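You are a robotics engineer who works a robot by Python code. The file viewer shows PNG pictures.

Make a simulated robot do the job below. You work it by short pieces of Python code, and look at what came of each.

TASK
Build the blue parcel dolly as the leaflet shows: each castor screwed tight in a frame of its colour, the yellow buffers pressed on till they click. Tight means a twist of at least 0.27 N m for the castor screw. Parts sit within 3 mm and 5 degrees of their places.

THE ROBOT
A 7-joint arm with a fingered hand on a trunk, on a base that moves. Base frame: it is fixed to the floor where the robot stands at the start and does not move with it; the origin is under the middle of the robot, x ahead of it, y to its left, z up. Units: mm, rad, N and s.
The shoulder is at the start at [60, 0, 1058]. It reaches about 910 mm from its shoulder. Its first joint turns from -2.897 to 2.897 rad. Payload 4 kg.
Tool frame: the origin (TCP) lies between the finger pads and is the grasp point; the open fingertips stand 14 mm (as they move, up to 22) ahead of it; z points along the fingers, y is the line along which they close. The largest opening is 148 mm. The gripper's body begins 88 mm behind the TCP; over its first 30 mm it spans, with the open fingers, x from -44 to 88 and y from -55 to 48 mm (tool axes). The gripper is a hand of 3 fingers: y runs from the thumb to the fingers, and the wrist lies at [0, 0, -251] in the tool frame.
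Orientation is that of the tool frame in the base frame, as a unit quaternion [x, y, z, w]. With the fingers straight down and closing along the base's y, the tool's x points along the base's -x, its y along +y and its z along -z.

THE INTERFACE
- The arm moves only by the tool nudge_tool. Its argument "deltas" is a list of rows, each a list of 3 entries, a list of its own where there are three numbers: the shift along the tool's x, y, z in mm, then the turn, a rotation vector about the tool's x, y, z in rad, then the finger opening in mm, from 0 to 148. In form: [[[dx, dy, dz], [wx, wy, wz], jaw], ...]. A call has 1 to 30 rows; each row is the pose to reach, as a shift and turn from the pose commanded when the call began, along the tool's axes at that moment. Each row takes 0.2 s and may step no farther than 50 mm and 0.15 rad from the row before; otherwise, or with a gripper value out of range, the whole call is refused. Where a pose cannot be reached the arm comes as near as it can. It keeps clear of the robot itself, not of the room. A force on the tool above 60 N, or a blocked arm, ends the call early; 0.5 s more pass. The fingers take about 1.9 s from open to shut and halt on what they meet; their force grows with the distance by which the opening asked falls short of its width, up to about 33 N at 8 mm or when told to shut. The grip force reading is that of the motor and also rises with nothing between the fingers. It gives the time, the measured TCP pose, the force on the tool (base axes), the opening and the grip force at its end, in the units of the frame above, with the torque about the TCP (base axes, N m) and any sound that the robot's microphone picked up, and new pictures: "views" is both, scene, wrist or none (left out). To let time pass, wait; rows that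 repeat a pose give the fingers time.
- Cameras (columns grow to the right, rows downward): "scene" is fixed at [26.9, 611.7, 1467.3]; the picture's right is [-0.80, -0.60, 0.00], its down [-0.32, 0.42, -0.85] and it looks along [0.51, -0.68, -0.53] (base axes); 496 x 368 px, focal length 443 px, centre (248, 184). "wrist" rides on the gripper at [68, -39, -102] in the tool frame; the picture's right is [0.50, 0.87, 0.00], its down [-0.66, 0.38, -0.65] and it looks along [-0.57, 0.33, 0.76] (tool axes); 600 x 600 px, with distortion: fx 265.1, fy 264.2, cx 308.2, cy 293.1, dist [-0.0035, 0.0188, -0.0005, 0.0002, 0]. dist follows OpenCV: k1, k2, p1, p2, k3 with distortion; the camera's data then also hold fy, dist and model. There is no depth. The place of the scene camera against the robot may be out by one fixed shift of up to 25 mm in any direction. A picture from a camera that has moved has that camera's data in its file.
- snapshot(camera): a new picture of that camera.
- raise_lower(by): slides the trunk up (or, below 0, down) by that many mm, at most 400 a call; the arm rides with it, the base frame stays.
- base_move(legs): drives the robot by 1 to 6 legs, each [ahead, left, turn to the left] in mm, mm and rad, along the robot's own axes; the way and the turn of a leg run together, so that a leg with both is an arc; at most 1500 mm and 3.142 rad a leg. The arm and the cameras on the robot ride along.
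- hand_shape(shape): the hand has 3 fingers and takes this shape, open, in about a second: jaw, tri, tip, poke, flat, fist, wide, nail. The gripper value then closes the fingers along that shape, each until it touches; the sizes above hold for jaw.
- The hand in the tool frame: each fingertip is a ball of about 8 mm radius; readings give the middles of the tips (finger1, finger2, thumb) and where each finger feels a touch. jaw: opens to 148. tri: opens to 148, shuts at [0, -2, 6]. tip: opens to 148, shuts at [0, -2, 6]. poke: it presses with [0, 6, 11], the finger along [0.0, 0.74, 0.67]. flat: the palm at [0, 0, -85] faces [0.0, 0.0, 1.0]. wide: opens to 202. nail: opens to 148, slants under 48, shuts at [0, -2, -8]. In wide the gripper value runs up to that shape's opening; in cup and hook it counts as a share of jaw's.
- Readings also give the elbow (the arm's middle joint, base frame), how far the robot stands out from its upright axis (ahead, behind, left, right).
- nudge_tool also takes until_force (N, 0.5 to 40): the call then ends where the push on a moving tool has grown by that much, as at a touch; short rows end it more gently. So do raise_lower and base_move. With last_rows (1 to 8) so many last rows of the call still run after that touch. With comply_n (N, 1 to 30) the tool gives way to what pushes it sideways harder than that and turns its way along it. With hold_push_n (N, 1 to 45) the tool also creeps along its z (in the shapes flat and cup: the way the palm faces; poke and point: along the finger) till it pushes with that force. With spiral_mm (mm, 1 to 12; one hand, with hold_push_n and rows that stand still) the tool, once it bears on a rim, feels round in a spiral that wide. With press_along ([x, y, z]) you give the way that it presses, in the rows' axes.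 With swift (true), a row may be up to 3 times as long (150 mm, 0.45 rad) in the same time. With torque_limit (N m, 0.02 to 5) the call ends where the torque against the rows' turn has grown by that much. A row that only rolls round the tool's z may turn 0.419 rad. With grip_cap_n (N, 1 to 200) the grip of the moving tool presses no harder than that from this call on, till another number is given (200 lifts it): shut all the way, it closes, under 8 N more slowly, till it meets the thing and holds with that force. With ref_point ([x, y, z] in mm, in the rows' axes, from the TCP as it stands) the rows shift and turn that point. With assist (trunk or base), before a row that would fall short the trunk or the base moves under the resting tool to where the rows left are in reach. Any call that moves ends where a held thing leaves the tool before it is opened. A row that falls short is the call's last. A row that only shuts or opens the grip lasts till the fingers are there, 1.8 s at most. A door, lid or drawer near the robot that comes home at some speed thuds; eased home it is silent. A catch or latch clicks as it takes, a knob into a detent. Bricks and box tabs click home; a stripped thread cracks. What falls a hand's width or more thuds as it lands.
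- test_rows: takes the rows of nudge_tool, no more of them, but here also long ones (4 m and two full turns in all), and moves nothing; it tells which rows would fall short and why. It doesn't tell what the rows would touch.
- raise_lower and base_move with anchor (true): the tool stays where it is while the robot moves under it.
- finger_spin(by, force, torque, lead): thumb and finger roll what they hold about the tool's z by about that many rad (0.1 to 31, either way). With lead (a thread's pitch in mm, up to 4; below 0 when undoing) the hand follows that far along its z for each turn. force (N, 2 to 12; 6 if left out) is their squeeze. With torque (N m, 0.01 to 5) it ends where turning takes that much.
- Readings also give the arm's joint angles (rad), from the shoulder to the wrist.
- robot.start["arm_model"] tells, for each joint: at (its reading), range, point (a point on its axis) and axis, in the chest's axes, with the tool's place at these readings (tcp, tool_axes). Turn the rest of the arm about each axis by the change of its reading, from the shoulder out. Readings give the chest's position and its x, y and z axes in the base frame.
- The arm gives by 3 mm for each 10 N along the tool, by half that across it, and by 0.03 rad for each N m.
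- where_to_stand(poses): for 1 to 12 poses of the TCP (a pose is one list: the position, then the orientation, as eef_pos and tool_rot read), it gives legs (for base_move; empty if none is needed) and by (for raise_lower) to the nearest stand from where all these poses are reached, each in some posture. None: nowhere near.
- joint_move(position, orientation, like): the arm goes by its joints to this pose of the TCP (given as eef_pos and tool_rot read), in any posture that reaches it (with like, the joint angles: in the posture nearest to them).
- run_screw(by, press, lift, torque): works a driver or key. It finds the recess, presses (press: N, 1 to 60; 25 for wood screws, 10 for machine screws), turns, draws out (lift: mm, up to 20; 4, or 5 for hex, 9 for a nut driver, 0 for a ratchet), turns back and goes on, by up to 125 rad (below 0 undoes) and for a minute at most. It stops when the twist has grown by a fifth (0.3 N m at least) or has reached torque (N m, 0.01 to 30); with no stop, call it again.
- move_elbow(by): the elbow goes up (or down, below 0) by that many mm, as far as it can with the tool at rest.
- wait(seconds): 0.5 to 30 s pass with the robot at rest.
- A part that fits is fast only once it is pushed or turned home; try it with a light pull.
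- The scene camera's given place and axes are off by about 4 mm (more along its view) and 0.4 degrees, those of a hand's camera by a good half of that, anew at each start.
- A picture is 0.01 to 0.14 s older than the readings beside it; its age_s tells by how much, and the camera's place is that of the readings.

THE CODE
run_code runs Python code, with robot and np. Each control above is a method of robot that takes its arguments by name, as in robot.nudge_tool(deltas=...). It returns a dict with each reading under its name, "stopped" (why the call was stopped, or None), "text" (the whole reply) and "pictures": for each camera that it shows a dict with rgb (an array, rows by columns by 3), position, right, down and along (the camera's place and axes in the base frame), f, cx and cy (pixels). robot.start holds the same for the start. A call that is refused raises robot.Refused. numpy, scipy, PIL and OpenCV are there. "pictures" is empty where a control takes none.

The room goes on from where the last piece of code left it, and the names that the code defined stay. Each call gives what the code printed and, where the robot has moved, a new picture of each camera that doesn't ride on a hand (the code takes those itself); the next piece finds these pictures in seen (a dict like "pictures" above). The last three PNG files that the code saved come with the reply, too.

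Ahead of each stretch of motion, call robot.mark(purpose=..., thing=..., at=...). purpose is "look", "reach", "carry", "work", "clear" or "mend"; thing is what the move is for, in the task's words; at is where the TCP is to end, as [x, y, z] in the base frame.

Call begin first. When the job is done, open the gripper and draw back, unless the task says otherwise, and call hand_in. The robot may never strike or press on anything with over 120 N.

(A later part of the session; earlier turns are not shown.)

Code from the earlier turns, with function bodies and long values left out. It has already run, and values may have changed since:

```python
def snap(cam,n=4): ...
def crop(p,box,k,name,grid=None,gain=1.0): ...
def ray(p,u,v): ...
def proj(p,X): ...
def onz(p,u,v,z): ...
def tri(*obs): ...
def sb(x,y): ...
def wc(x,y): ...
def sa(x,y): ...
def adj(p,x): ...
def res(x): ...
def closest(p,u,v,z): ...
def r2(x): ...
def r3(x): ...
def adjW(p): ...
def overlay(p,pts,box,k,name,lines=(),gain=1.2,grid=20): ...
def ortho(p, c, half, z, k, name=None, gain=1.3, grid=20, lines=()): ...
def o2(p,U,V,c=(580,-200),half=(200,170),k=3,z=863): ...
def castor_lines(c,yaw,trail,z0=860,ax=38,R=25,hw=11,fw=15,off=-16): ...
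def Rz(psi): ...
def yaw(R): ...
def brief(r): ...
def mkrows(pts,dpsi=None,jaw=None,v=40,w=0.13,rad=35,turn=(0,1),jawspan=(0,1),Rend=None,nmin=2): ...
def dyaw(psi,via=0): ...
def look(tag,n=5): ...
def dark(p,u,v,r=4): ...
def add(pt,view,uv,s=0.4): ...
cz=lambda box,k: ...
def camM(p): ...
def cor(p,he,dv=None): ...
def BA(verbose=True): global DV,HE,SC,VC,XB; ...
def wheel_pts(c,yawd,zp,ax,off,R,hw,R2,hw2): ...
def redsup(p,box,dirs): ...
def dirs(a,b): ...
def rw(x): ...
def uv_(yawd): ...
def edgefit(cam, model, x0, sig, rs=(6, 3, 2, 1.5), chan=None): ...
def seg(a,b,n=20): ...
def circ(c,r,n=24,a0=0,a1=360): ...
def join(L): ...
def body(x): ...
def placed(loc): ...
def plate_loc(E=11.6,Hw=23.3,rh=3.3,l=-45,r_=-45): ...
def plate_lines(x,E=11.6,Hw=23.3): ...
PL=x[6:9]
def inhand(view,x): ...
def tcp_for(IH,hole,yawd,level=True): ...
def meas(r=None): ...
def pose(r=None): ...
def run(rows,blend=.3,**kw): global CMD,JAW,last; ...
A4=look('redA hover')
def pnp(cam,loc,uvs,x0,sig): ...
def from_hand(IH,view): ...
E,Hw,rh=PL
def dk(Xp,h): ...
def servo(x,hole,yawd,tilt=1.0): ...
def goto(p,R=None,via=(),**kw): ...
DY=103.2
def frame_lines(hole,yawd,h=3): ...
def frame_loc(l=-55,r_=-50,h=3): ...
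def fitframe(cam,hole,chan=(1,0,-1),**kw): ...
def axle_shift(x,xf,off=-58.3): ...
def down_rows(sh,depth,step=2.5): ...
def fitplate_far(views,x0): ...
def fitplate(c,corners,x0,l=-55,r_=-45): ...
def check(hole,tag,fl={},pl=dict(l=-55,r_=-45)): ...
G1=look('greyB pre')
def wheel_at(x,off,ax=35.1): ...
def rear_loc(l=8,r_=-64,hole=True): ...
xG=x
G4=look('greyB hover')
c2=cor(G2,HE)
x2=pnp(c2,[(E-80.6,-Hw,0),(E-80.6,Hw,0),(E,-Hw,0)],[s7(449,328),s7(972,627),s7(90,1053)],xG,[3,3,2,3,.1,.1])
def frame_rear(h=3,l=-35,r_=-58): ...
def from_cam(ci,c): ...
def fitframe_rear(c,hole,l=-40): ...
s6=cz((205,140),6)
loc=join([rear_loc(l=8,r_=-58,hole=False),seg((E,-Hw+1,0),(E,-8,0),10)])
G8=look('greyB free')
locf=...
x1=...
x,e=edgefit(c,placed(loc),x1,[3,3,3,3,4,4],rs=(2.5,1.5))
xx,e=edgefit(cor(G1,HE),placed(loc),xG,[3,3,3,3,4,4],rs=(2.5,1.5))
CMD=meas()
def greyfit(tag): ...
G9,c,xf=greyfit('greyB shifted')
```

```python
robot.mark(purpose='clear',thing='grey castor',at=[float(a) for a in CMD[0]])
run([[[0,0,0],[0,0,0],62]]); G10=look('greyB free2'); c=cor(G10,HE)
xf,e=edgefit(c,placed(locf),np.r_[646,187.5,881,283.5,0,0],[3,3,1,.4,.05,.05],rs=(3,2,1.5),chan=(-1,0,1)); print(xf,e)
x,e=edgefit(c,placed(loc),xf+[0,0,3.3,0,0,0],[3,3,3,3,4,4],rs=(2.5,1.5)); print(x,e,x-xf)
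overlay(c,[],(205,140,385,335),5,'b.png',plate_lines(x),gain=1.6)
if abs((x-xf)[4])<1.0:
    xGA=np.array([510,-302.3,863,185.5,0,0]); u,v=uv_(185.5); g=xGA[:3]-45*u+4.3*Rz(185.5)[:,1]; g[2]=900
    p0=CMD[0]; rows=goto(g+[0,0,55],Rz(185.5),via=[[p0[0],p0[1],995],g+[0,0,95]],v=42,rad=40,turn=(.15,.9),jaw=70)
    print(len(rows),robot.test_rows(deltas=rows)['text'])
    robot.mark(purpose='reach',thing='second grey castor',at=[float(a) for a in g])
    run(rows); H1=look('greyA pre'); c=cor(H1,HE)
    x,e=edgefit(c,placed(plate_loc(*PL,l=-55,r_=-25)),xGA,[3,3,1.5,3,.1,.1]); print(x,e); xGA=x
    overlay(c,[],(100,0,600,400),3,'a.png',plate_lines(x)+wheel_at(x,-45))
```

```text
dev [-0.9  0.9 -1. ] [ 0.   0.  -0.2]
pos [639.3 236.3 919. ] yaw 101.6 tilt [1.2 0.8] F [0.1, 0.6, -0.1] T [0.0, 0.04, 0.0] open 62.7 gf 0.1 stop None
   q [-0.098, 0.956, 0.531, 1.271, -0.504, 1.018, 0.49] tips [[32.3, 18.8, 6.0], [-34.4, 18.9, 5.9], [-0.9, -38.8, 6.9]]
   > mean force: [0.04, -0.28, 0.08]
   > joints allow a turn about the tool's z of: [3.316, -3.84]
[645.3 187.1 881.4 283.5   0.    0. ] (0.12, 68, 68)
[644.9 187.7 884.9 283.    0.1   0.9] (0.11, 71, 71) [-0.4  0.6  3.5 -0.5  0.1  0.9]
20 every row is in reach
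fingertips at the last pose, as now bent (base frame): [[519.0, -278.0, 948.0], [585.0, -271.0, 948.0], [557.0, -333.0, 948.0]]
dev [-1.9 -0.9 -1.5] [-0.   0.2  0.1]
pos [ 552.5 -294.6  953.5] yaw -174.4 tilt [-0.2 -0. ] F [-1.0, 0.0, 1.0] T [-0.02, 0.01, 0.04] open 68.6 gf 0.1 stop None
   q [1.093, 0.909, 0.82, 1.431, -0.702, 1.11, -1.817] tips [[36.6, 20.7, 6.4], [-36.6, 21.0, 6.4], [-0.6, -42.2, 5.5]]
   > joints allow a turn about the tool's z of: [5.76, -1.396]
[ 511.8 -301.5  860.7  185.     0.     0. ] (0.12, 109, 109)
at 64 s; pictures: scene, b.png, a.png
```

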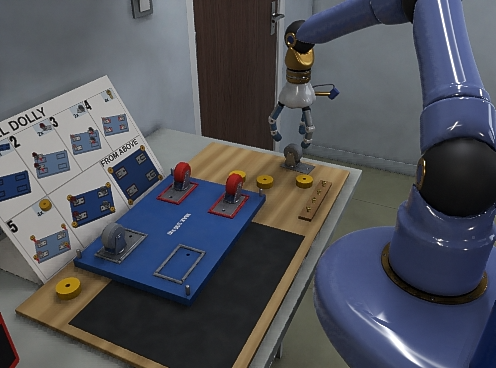

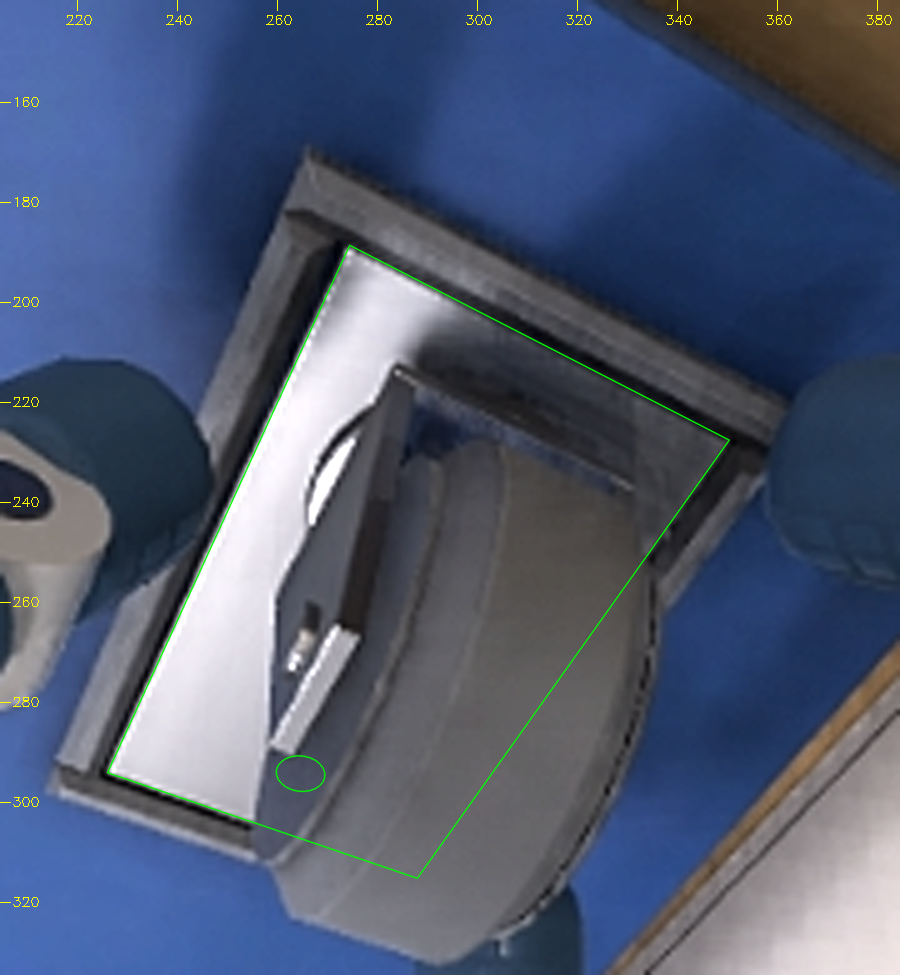

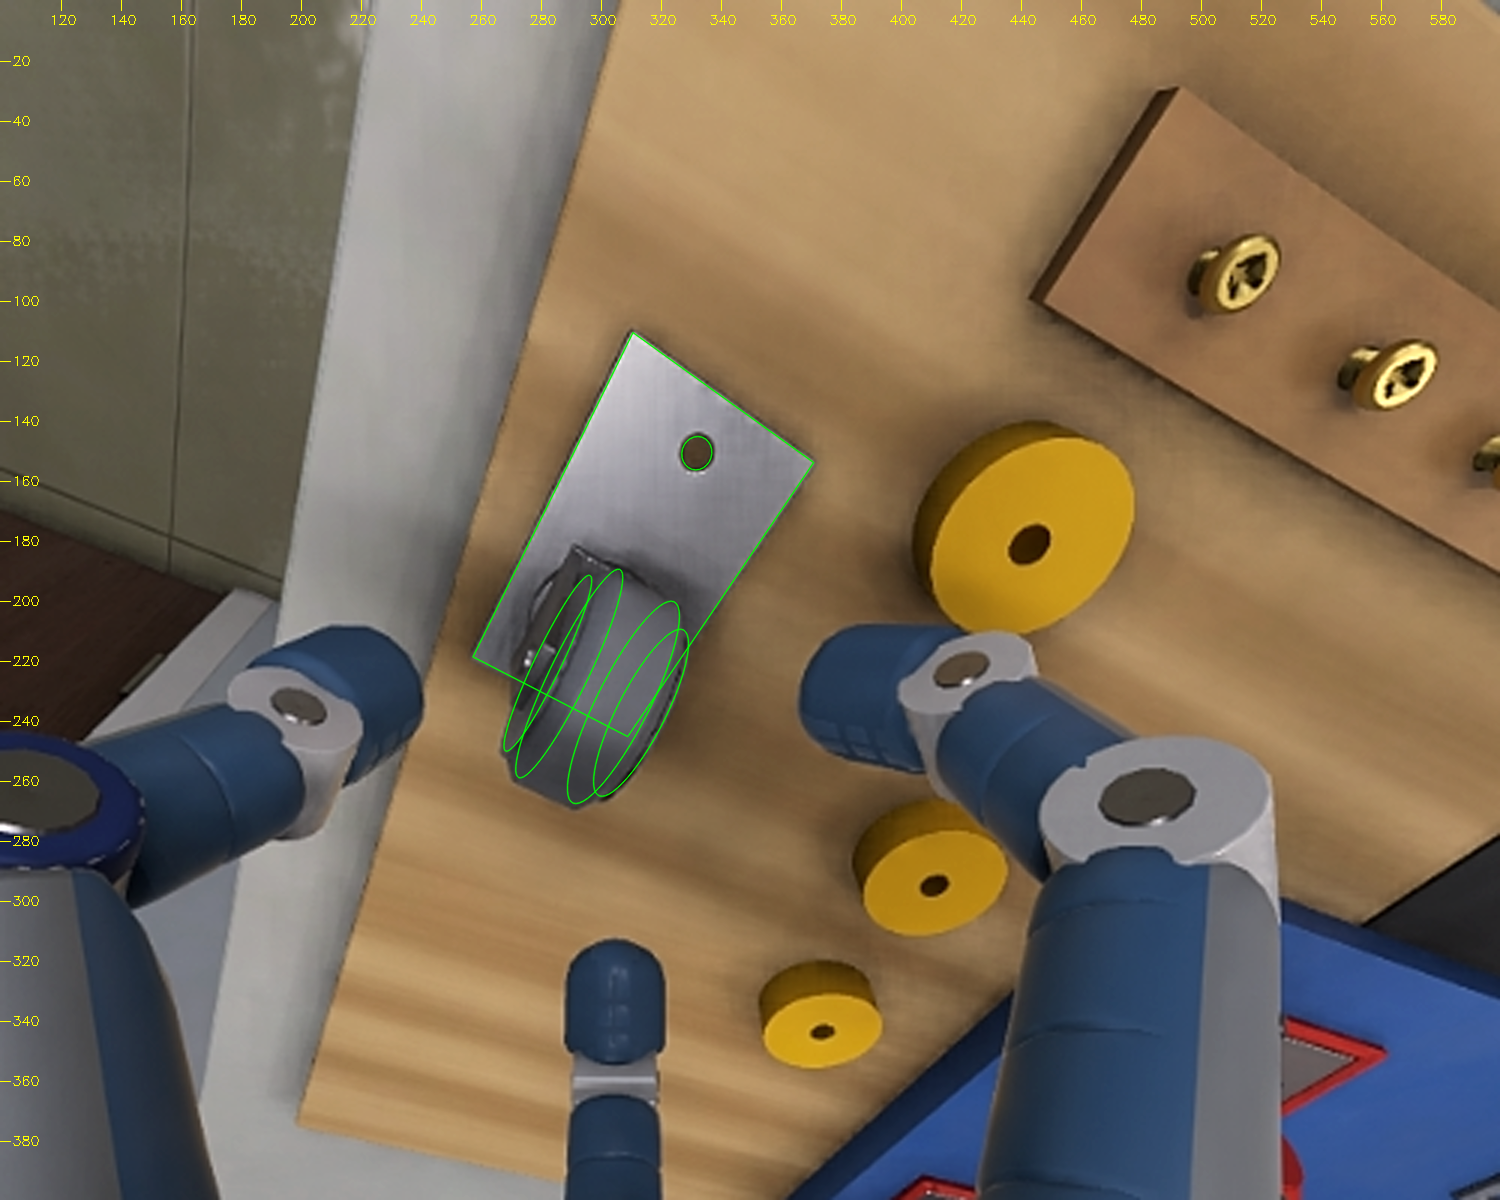

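```python
u,v=uv_(xGA[3]); psi=xGA[3]; g=xGA[:3]-45*u+4.0*Rz(psi)[:,1]; g[2]=899.5; print(g)
run(goto(g,Rz(psi),via=[g+[0,0,32]],jaw=62,v=20,rad=12))
H2=look('greyA at'); c=cor(H2,HE)
x,e=edgefit(c,placed(plate_loc(*PL,l=-40,r_=-25)),xGA,[3,3,1.5,3,.5,.5],rs=(5,2.5,1.5)); print(x,e)
ih=inhand(H2,x); wc_=ih[0]+ih[1]@[-45,0,35]; print('wheel in tool',wc_)
if abs(wc_[0])<3 and abs(wc_[1]+4.)<3: run([[[0,0,0],[0,0,0],0]]*3,grip_cap_n=28)
H3=look('greyA held'); c=cor(H3,HE)
x,e=edgefit(c,placed(plate_loc(*PL,l=-30,r_=-20)),x,[3,3,1.5,3,1,1],rs=(6,3,1.5)); print(x,e); IH=inhand(H3,x); print(IH[0])
overlay(c,[],(180,80,460,360),4,'a.png',plate_lines(x))
```

```text
[ 556.2 -293.6  899.5]
dev [ 0.4 -0.5 -0.3] [-0.   0.1  0. ]
pos [ 556.6 -294.1  899.2] yaw -175.0 tilt [-0.1 -0. ] F [-0.1, 0.4, -0.5] T [-0.04, -0.01, 0.02] open 62.5 gf 0.0 stop None
   q [1.066, 1.005, 0.784, 1.438, -0.775, 1.025, -1.763] tips [[34.6, 19.6, 5.7], [-33.2, 18.7, 6.0], [0.5, -39.1, 5.3]]
   > joints allow a turn about the tool's z of: [5.76, -1.396]
[ 511.4 -302.5  861.4  185.2    0.4    0.1] (0.12, 109, 109)
wheel in tool [ 0.7 -4.6  2.9]
dev [ 0.2 -0.5 -0.4] [-0.   0.1  0. ]
pos [ 556.5 -294.3  899. ] yaw -175.0 tilt [-0.1 -0. ] F [1.2, 0.7, 0.7] T [0.03, -0.02, 0.02] open 32.5 gf 28.4 stop None
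   q [1.066, 1.005, 0.784, 1.44, -0.775, 1.023, -1.763] tips [[15.4, 11.1, 3.9], [-16.5, 12.4, 4.1], [0.0, -23.4, 4.6]]
   > mean force: [0.03, -0.04, 0.07]
   > touch: [[12.3, 8.3, 4.8], [-13.7, 8.7, 4.6], [0.3, -18.7, 4.6]]
   > joints allow a turn about the tool's z of: [5.76, -1.396]
[ 511.6 -302.   861.1  185.1    1.    -0.2] (0.11, 109, 109)
[45.3 -3.7 38. ]
at 67 s; pictures: scene, a.png
```

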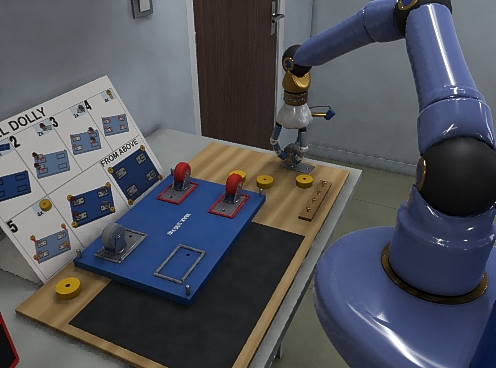

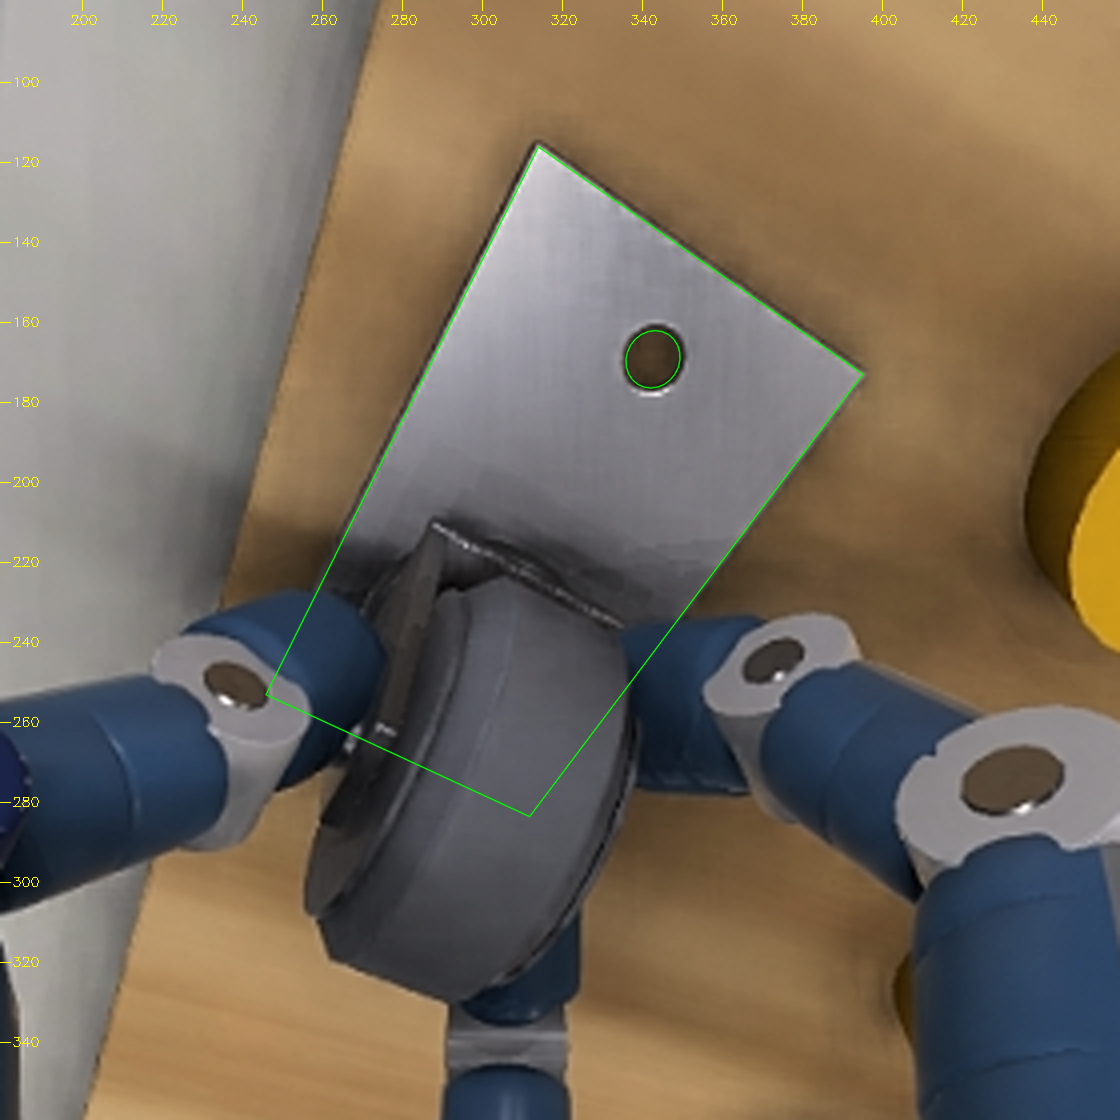

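```python
g,Rg=tcp_for(IH,XB['holeGn']+[0,0,4],DY+180.2,False); p0=CMD[0]; print(g,yaw(Rg))
rows=goto(g+[0,0,17],Rg,via=[[p0[0],p0[1],1003],[g[0],g[1],1003]],v=38,rad=45,turn=(.15,.85))
print(len(rows),robot.test_rows(deltas=rows)['text'])
robot.mark(purpose='carry',thing='second grey castor',at=[float(a) for a in g])
run(rows); H4=look('greyA hover'); c=cor(H4,HE)
overlay(c,[],(180,60,460,340),4,'a.png',plate_lines(from_hand(IH,H4))+frame_lines(XB['holeGn'],DY+180),gain=1.5); crop(H4,(0,0,600,600),2,'b.png',50,1.2);
```

```text
[500.8 198.  921. ] -76.64322098468666
23 every row is in reach
fingertips at the last pose, as now bent (base frame): [[493.0, 180.0, 934.0], [486.0, 212.0, 934.0], [525.0, 204.0, 933.0]]
dev [0.7 0.8 0.1] [-0.   0.2 -0.3]
pos [501.5 198.8 938.1] yaw -76.9 tilt [-0.2 -0. ] F [0.4, 0.6, -1.4] T [-0.03, 0.02, 0.04] open 33.3 gf 28.1 stop None
   q [0.382, 0.895, 1.145, 1.906, -0.969, 1.037, -2.169] tips [[15.6, 8.5, 3.7], [-16.7, 8.9, 4.2], [-0.2, -24.8, 5.5]]
   > touch: [[13.4, 5.8, 4.7], [-15.0, 6.6, 3.9], [-0.5, -20.6, 4.8]]
   > joints allow a turn about the tool's z of: [6.283, -1.047]
at 72 s; pictures: scene, a.png, b.png
```

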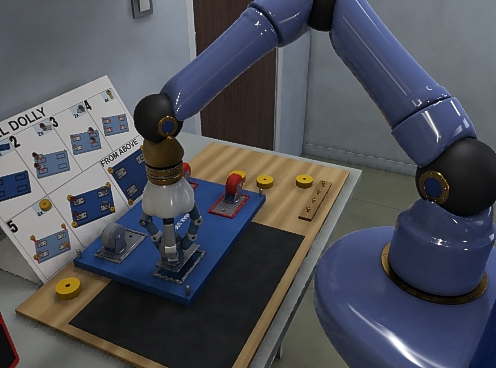

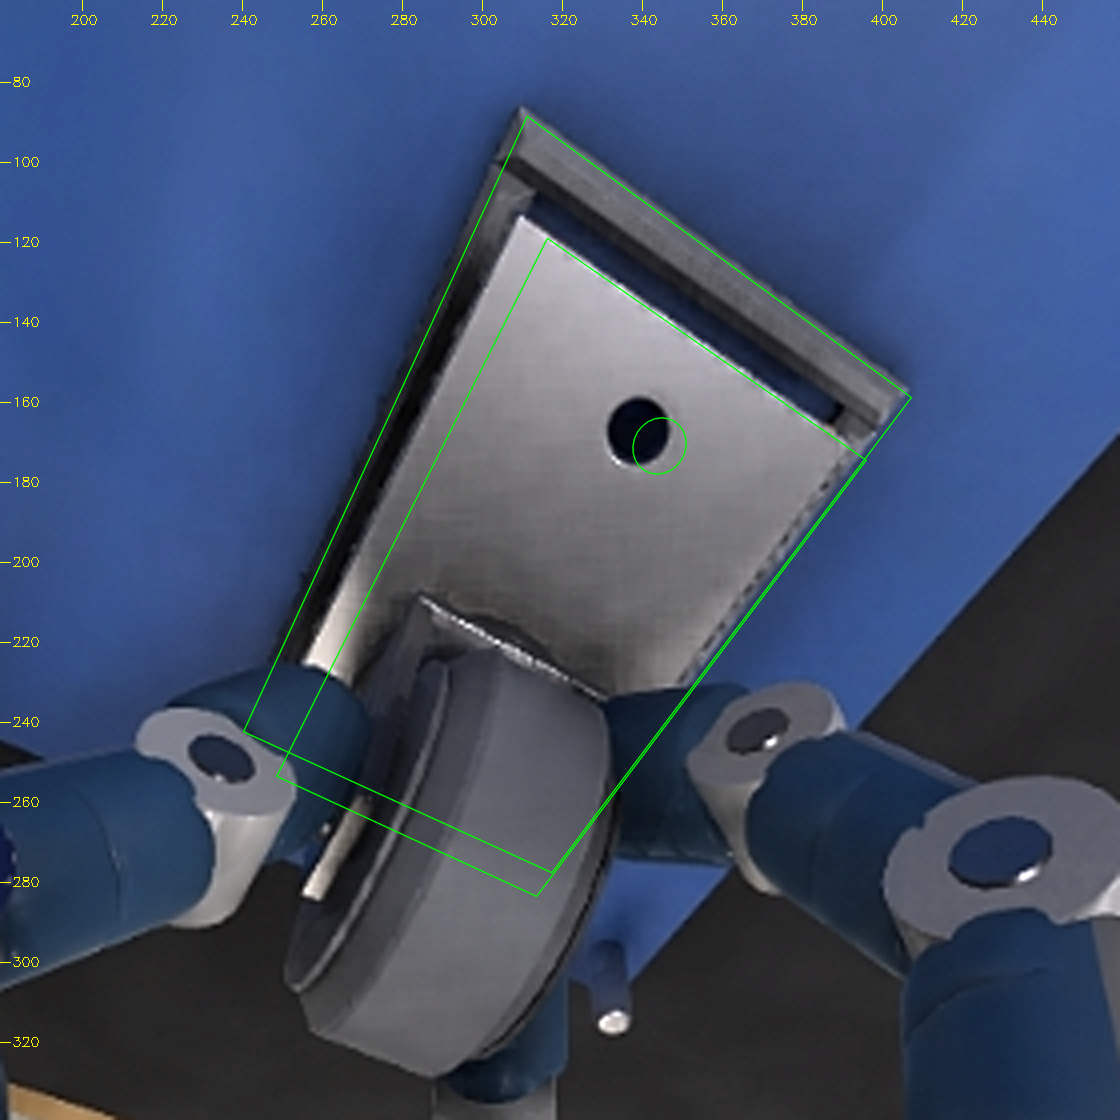

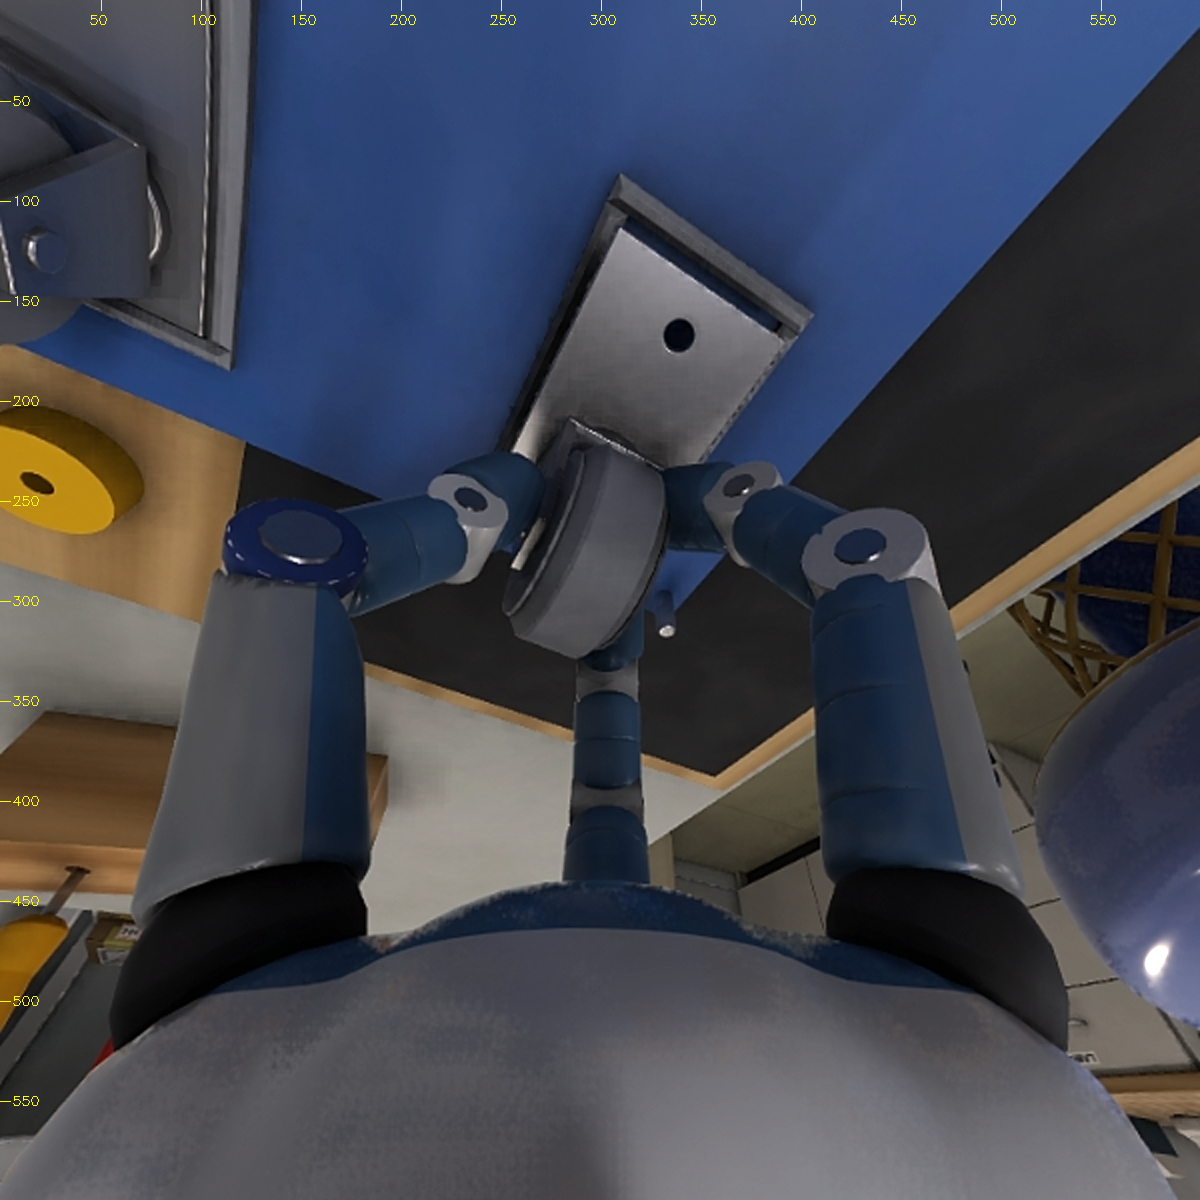

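```python
q=cz((180,60),4)
x1=pnp(c,[(E,Hw,0),(E,-Hw,0),(0,0,0)],[q(521,214),q(843,442),q(638,431)],from_hand(IH,H4),[5,5,5,3,3,3])
x,e=edgefit(c,placed(plate_loc(*PL,l=-42,r_=-30)),x1,[4,4,4,4,5,5],rs=(2.5,1.5)); print(x1,x,e)
def fitframeG(c,hole,r_=10):
    lf=join([seg((16,30.4,3),(-45,30.4,3),30),seg((18.2,28,3),(18.2,-28,3),30),seg((17,-30.4,3),(r_,-30.4,3),12)])
    return edgefit(c,placed(lf),np.r_[hole,283.5,0,0],[3,3,1,.4,.05,.05],rs=(4,2.5,1.5),chan=(-1,0,1))
xf,e=fitframeG(c,XB['holeGn']+[0,0,1]); print(xf,e)
overlay(c,[],(230,70,430,260),6,'b.png',plate_lines(x)+frame_lines(xf[:3],xf[3]),gain=1.5)
def tocam(c,x): return camM(c).T@(x[:3]-c['position']),camM(c).T@body(x)[1]
camIH=tocam(c,x)
g,Rg=servo(x,xf[:3]-0.4*uv_(xf[3])[0]+[0,0,9],xf[3]); print(g,np.degrees(Rg[:2,2]))
```

```text
[518.6 156.2 899.1 -77.2   1.6   0.2] [519.3 155.8 903.2 -77.    1.2  -1.1] (0.14, 104, 109)
[516.3 154.3 880.3 283.5   0.    0. ] (0.12, 72, 72)
[498.1 197.7 923.5] [-1.1 -1.3]
at 72 s; pictures: b.png
```

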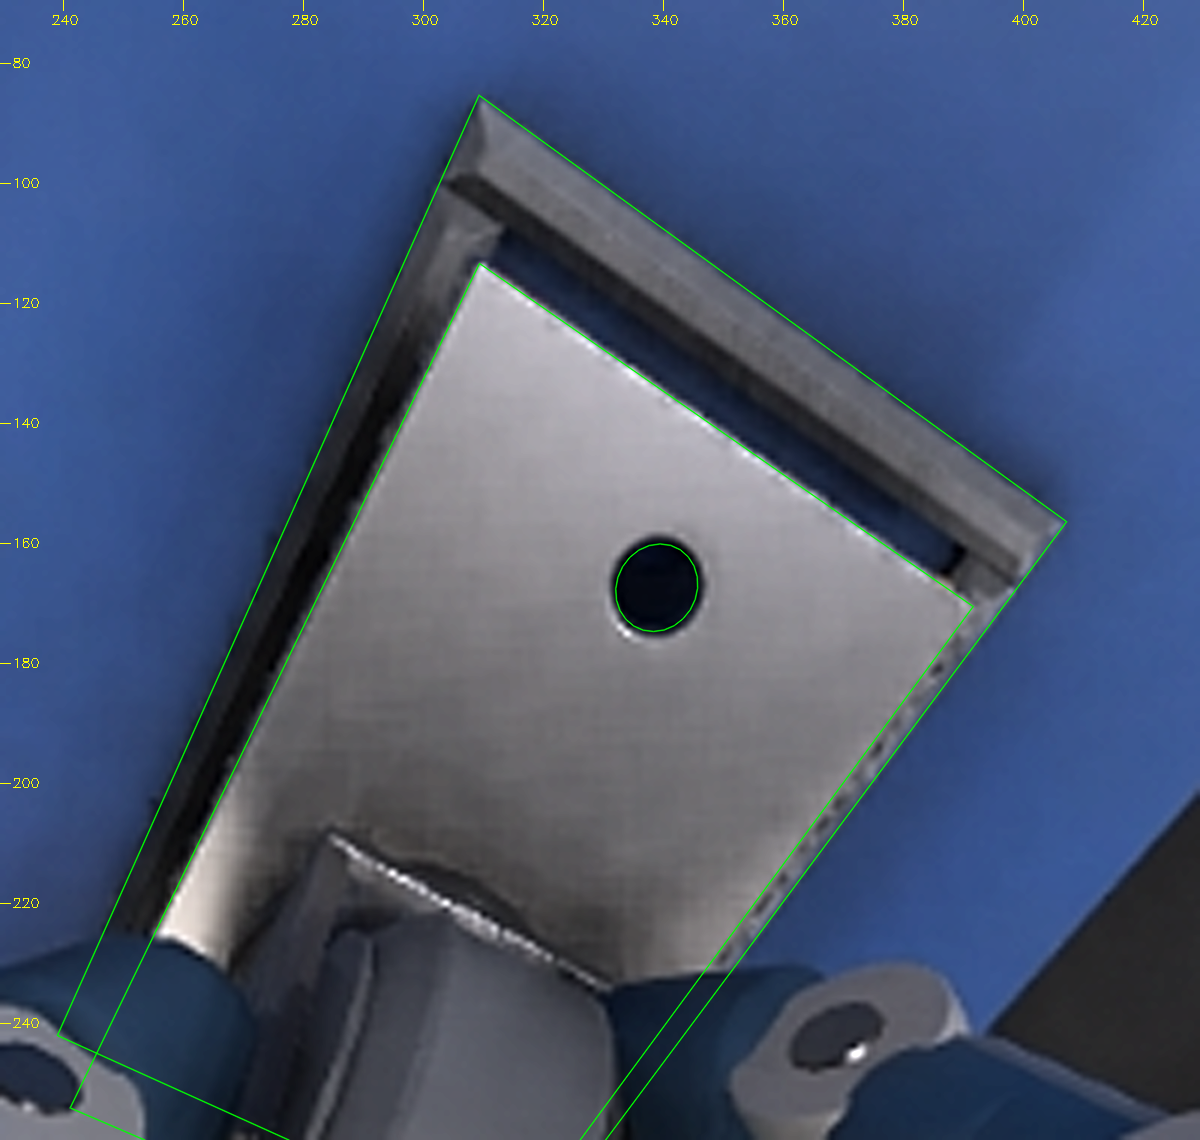

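```python
run(goto(g,Rg,v=6,w=.04,nmin=4)); H5=look('greyA level'); c=cor(H5,HE)
xf,e=fitframeG(c,XB['holeGn']+[1,0,1],r_=-25); print(xf,e)
x,e=edgefit(c,placed(plate_loc(*PL,l=-42,r_=-30)),from_cam(camIH,c),[4,4,4,4,5,5],rs=(2.5,1.5)); print(x,e,x-xf)
sh=axle_shift(x,xf,-45)-0.4*uv_(xf[3])[0]; print(sh)
overlay(c,[],(230,70,430,260),6,'b.png',plate_lines(x)+frame_lines(xf[:3],xf[3]),gain=1.5)
```

```text
dev [ 0.8 -0.1  1.3] [ 0.1  0.  -0.2]
pos [498.9 197.6 924.8] yaw -76.3 tilt [-1.2 -1.1] F [0.9, -0.1, -1.0] T [-0.01, 0.0, 0.0] open 32.8 gf 27.4 stop None
   q [0.351, 0.918, 1.112, 1.897, -0.983, 1.042, -2.166] tips [[15.6, 8.5, 3.7], [-18.0, 9.3, 3.7], [-0.9, -26.3, 4.9]]
   > touch: [[15.2, 6.6, 4.8], [-16.3, 6.2, 4.9], [-0.4, -22.0, 6.0]]
   > joints allow a turn about the tool's z of: [6.283, -0.873]
[514.6 154.1 880.8 283.5  -0.    0. ] (0.12, 72, 72)
[514.9 153.8 891.6 -76.8  -0.3  -0.7] (0.12, 106, 109) [   0.3   -0.3   10.8 -360.3   -0.3   -0.7]
[-0.2  0.5 -7.4]
at 73 s; pictures: scene, b.png
```

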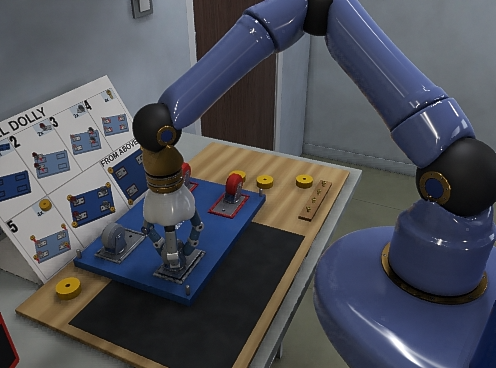

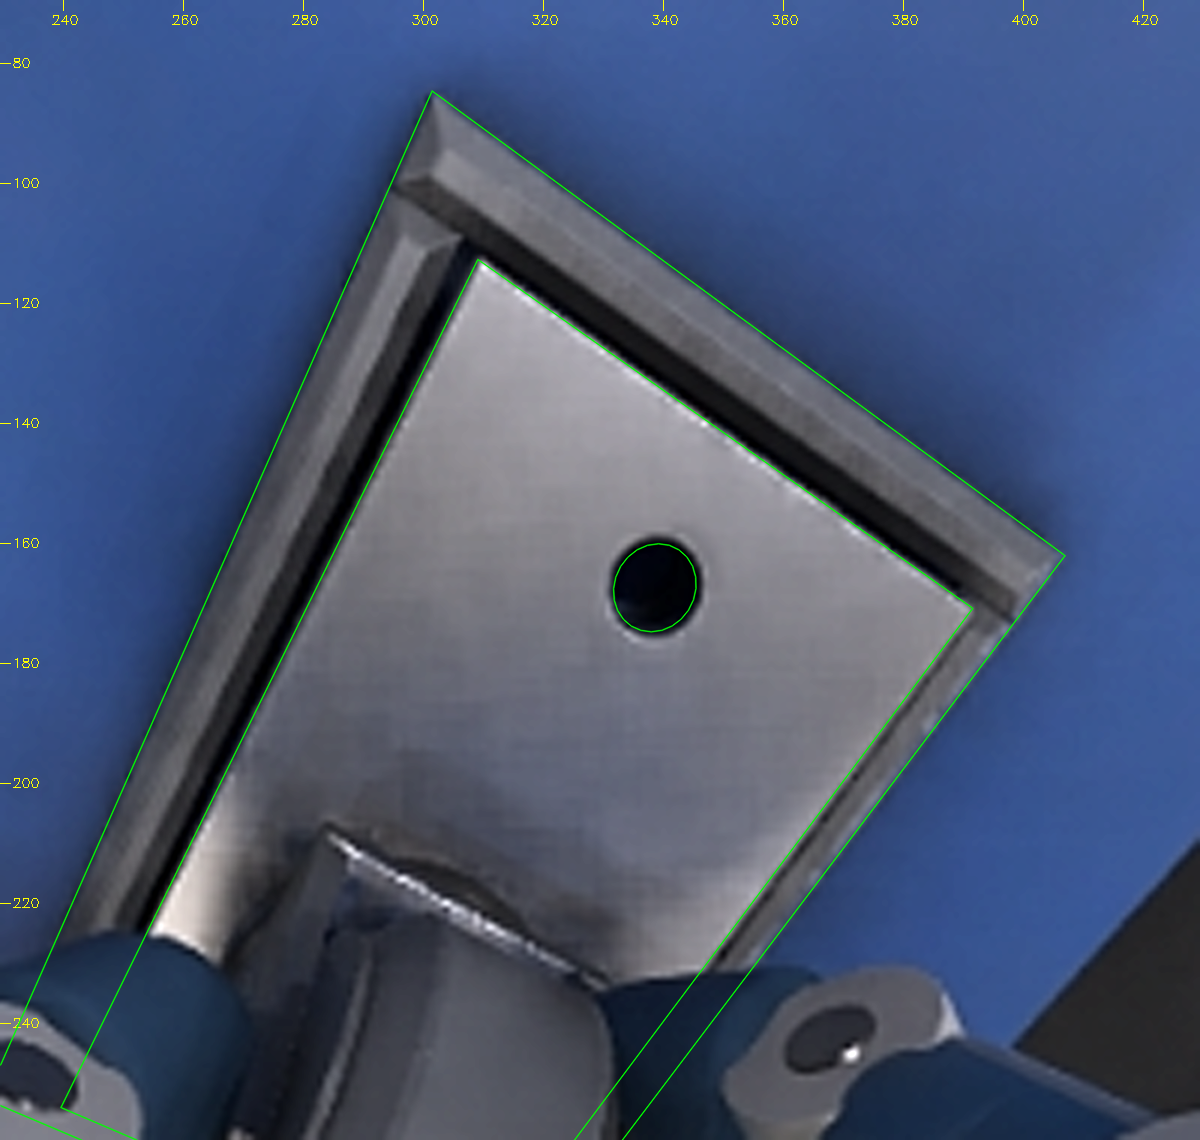

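```python
run(down_rows([-0.3,0.6],12,2),until_force=5)
def checkG(tag,l=-42,r_=-30):
    w=look(tag); c=cor(w,HE); xf,e=fitframeG(c,XB['holeGn']+[1,0,1.5],r_=-25)
    x,e2=edgefit(c,placed(plate_loc(*PL,l=l,r_=r_)),xf+[0,0,3.5,0,0,0],[3,3,3,3,4,4],rs=(3,2,1.5)); print(xf,e,x-xf,e2); return w,x-xf
w,dd=checkG('greyA down')
if np.hypot(*dd[:2])<1.2 and dd[2]<5.0 and np.hypot(*dd[4:])<2.0:
    robot.mark(purpose='clear',thing='second grey castor',at=[float(a) for a in CMD[0]])
    run([[[0,0,0],[0,0,0],62]]); w,dd=checkG('greyA free',l=-60)
H7=w; crop(w,(200,70,440,320),5,'a.png',20,1.5); crop(w,(0,300,300,600),4,'b.png',20,1.5);
```

```text
pos [498.1 198.  918.9] yaw -76.3 tilt [-1.2 -1.1] F [0.4, -0.1, -0.8] T [0.02, -0.01, 0.0] open 34.0 gf 28.1 stop stopped in row 5: the force on the tool changed by as much as was asked; the commanded pose now lies on the row's line, as far along as the tool got
   q [0.344, 0.925, 1.101, 1.899, -0.99, 1.031, -2.161] tips [[15.6, 8.5, 3.7], [-17.0, 9.4, 4.2], [-0.9, -25.7, 4.1]]
   > touch: [[13.9, 4.3, 5.1], [-15.9, 5.8, 4.6], [-0.3, -22.8, 4.9]]
   > joints allow a turn about the tool's z of: [6.283, -0.873]
   > stopped in row 5: the force on the tool changed by as much as was asked; the commanded pose now lies on the row's line, as far along as the tool got
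[513.9 154.3 879.9 283.5  -0.   -0. ] (0.11, 41, 72) [ 0.4 -0.9  3.6 -0.1 -0.1  0.5] (0.11, 106, 109)
dev [-0.5 -0.4 -0.4] [0. 0. 0.]
pos [497.6 197.6 918.5] yaw -76.3 tilt [-1.2 -1.1] F [0.2, 0.6, -0.1] T [0.01, -0.03, -0.02] open 63.0 gf 0.2 stop None
   q [0.344, 0.925, 1.101, 1.901, -0.991, 1.031, -2.159] tips [[34.7, 19.7, 5.5], [-34.0, 19.8, 6.2], [0.4, -38.6, 6.0]]
   > mean force: [-0.3, -0.27, -0.03]
   > joints allow a turn about the tool's z of: [6.283, -0.873]
[514.  154.4 879.8 283.5  -0.   -0. ] (0.1, 41, 72) [ 0.6 -0.8  2.9  0.  -0.   0. ] (0.12, 108, 109)
at 76 s; pictures: scene, a.png, b.png
```

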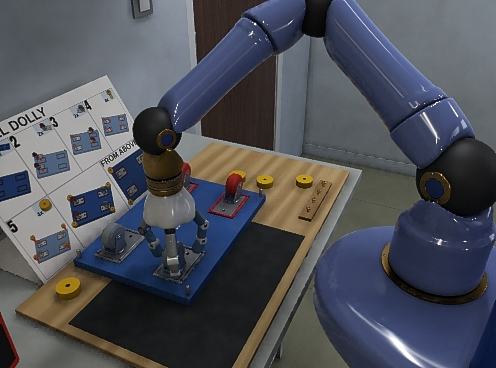

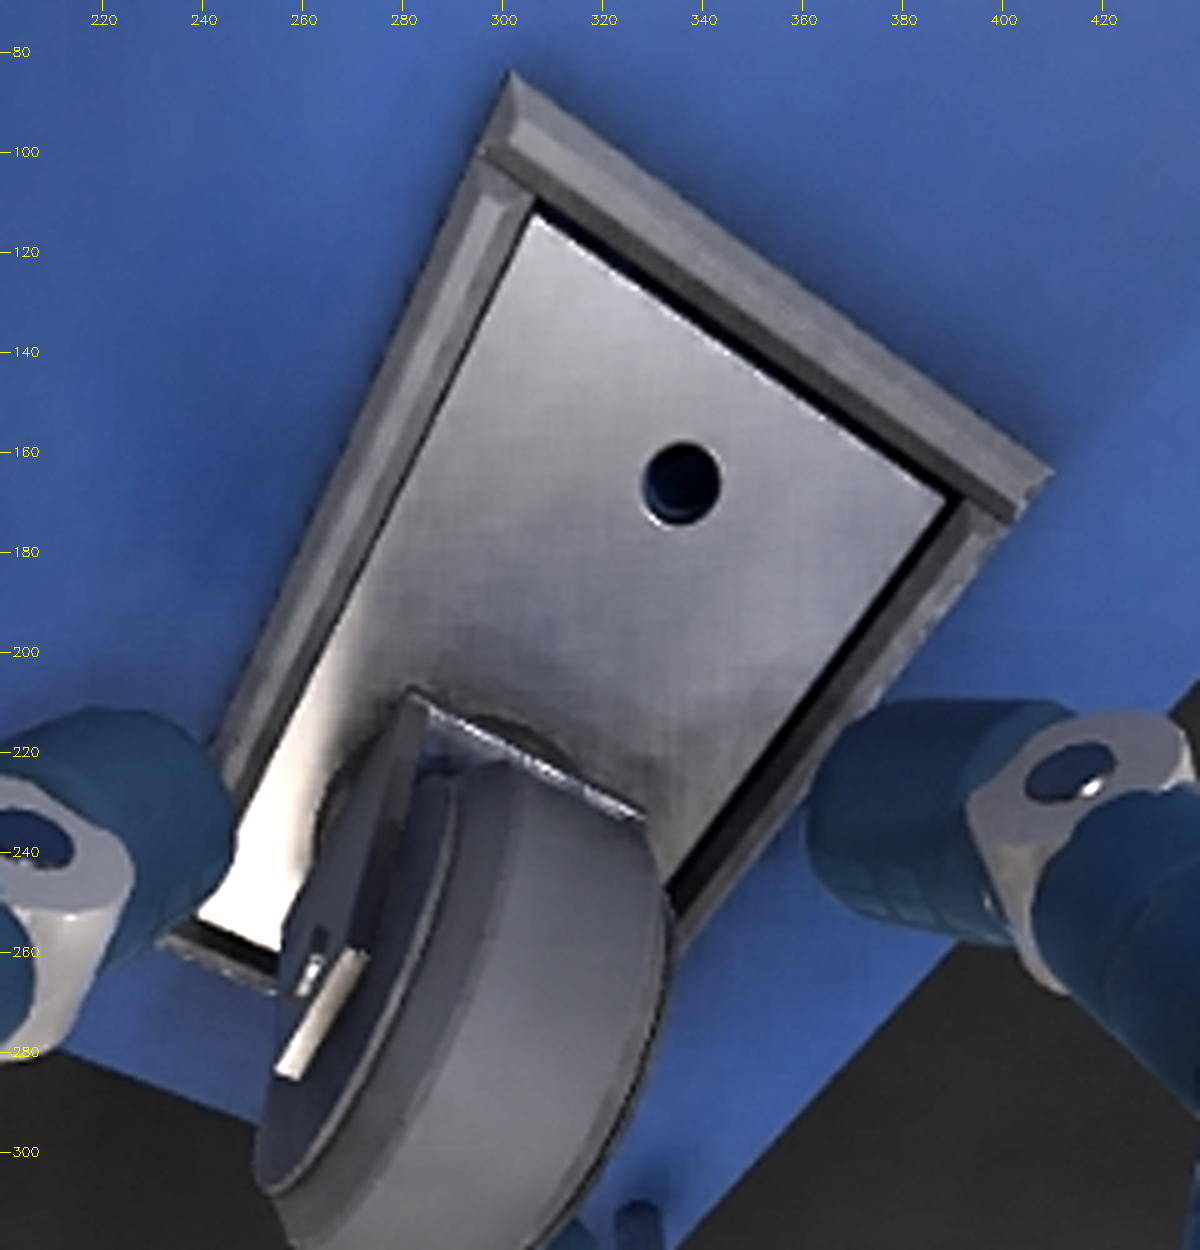

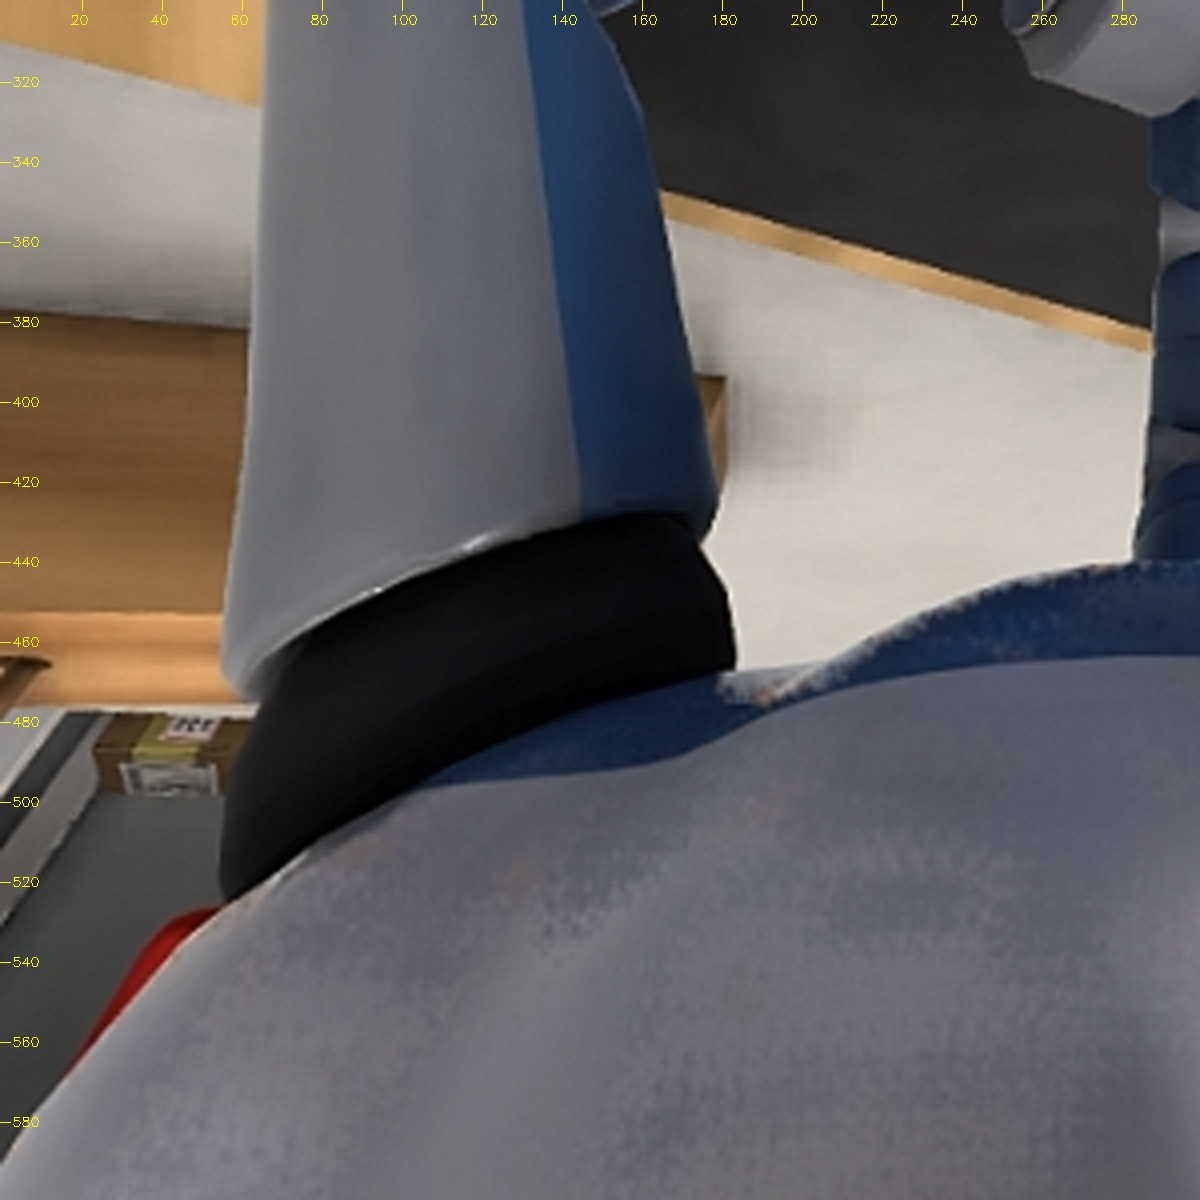

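```python
p0=CMD[0]; rows=goto([470,400,1160],Rz(243),via=[[p0[0],p0[1],1010],[480,300,1140]],v=38,rad=60,turn=(.2,1),jaw=110,jawspan=(.25,1))
print(len(rows),robot.test_rows(deltas=rows)['text'])
robot.mark(purpose='reach',thing='screwdriver',at=[465,496,1060])
run(rows); D1=look('drivers'); crop(D1,(0,0,600,600),2,'a.png',50,1.3); crop(D1,(150,130,450,430),4,'b.png',20,1.5);
```

```text
13 every row is in reach
fingertips at the last pose, as now bent (base frame): [[436.0, 380.0, 1153.0], [468.0, 440.0, 1153.0], [504.0, 383.0, 1153.0]]
dev [0.6 1.  0.5] [-0.2 -0.4  0.2]
pos [ 470.6  401.  1160.5] yaw -116.8 tilt [ 0.4 -0.2] F [0.4, 0.5, 1.0] T [0.01, -0.01, 0.0] open 106.8 gf 0.1 stop None
   q [-0.29, 0.75, 1.063, 1.11, -0.644, 1.6, -1.484] tips [[54.8, 30.9, 6.0], [-53.6, 31.3, 4.8], [0.0, -62.6, 5.7]]
   > joints allow a turn about the tool's z of: [4.887, -1.745]
at 79 s; pictures: scene, a.png, b.png
```

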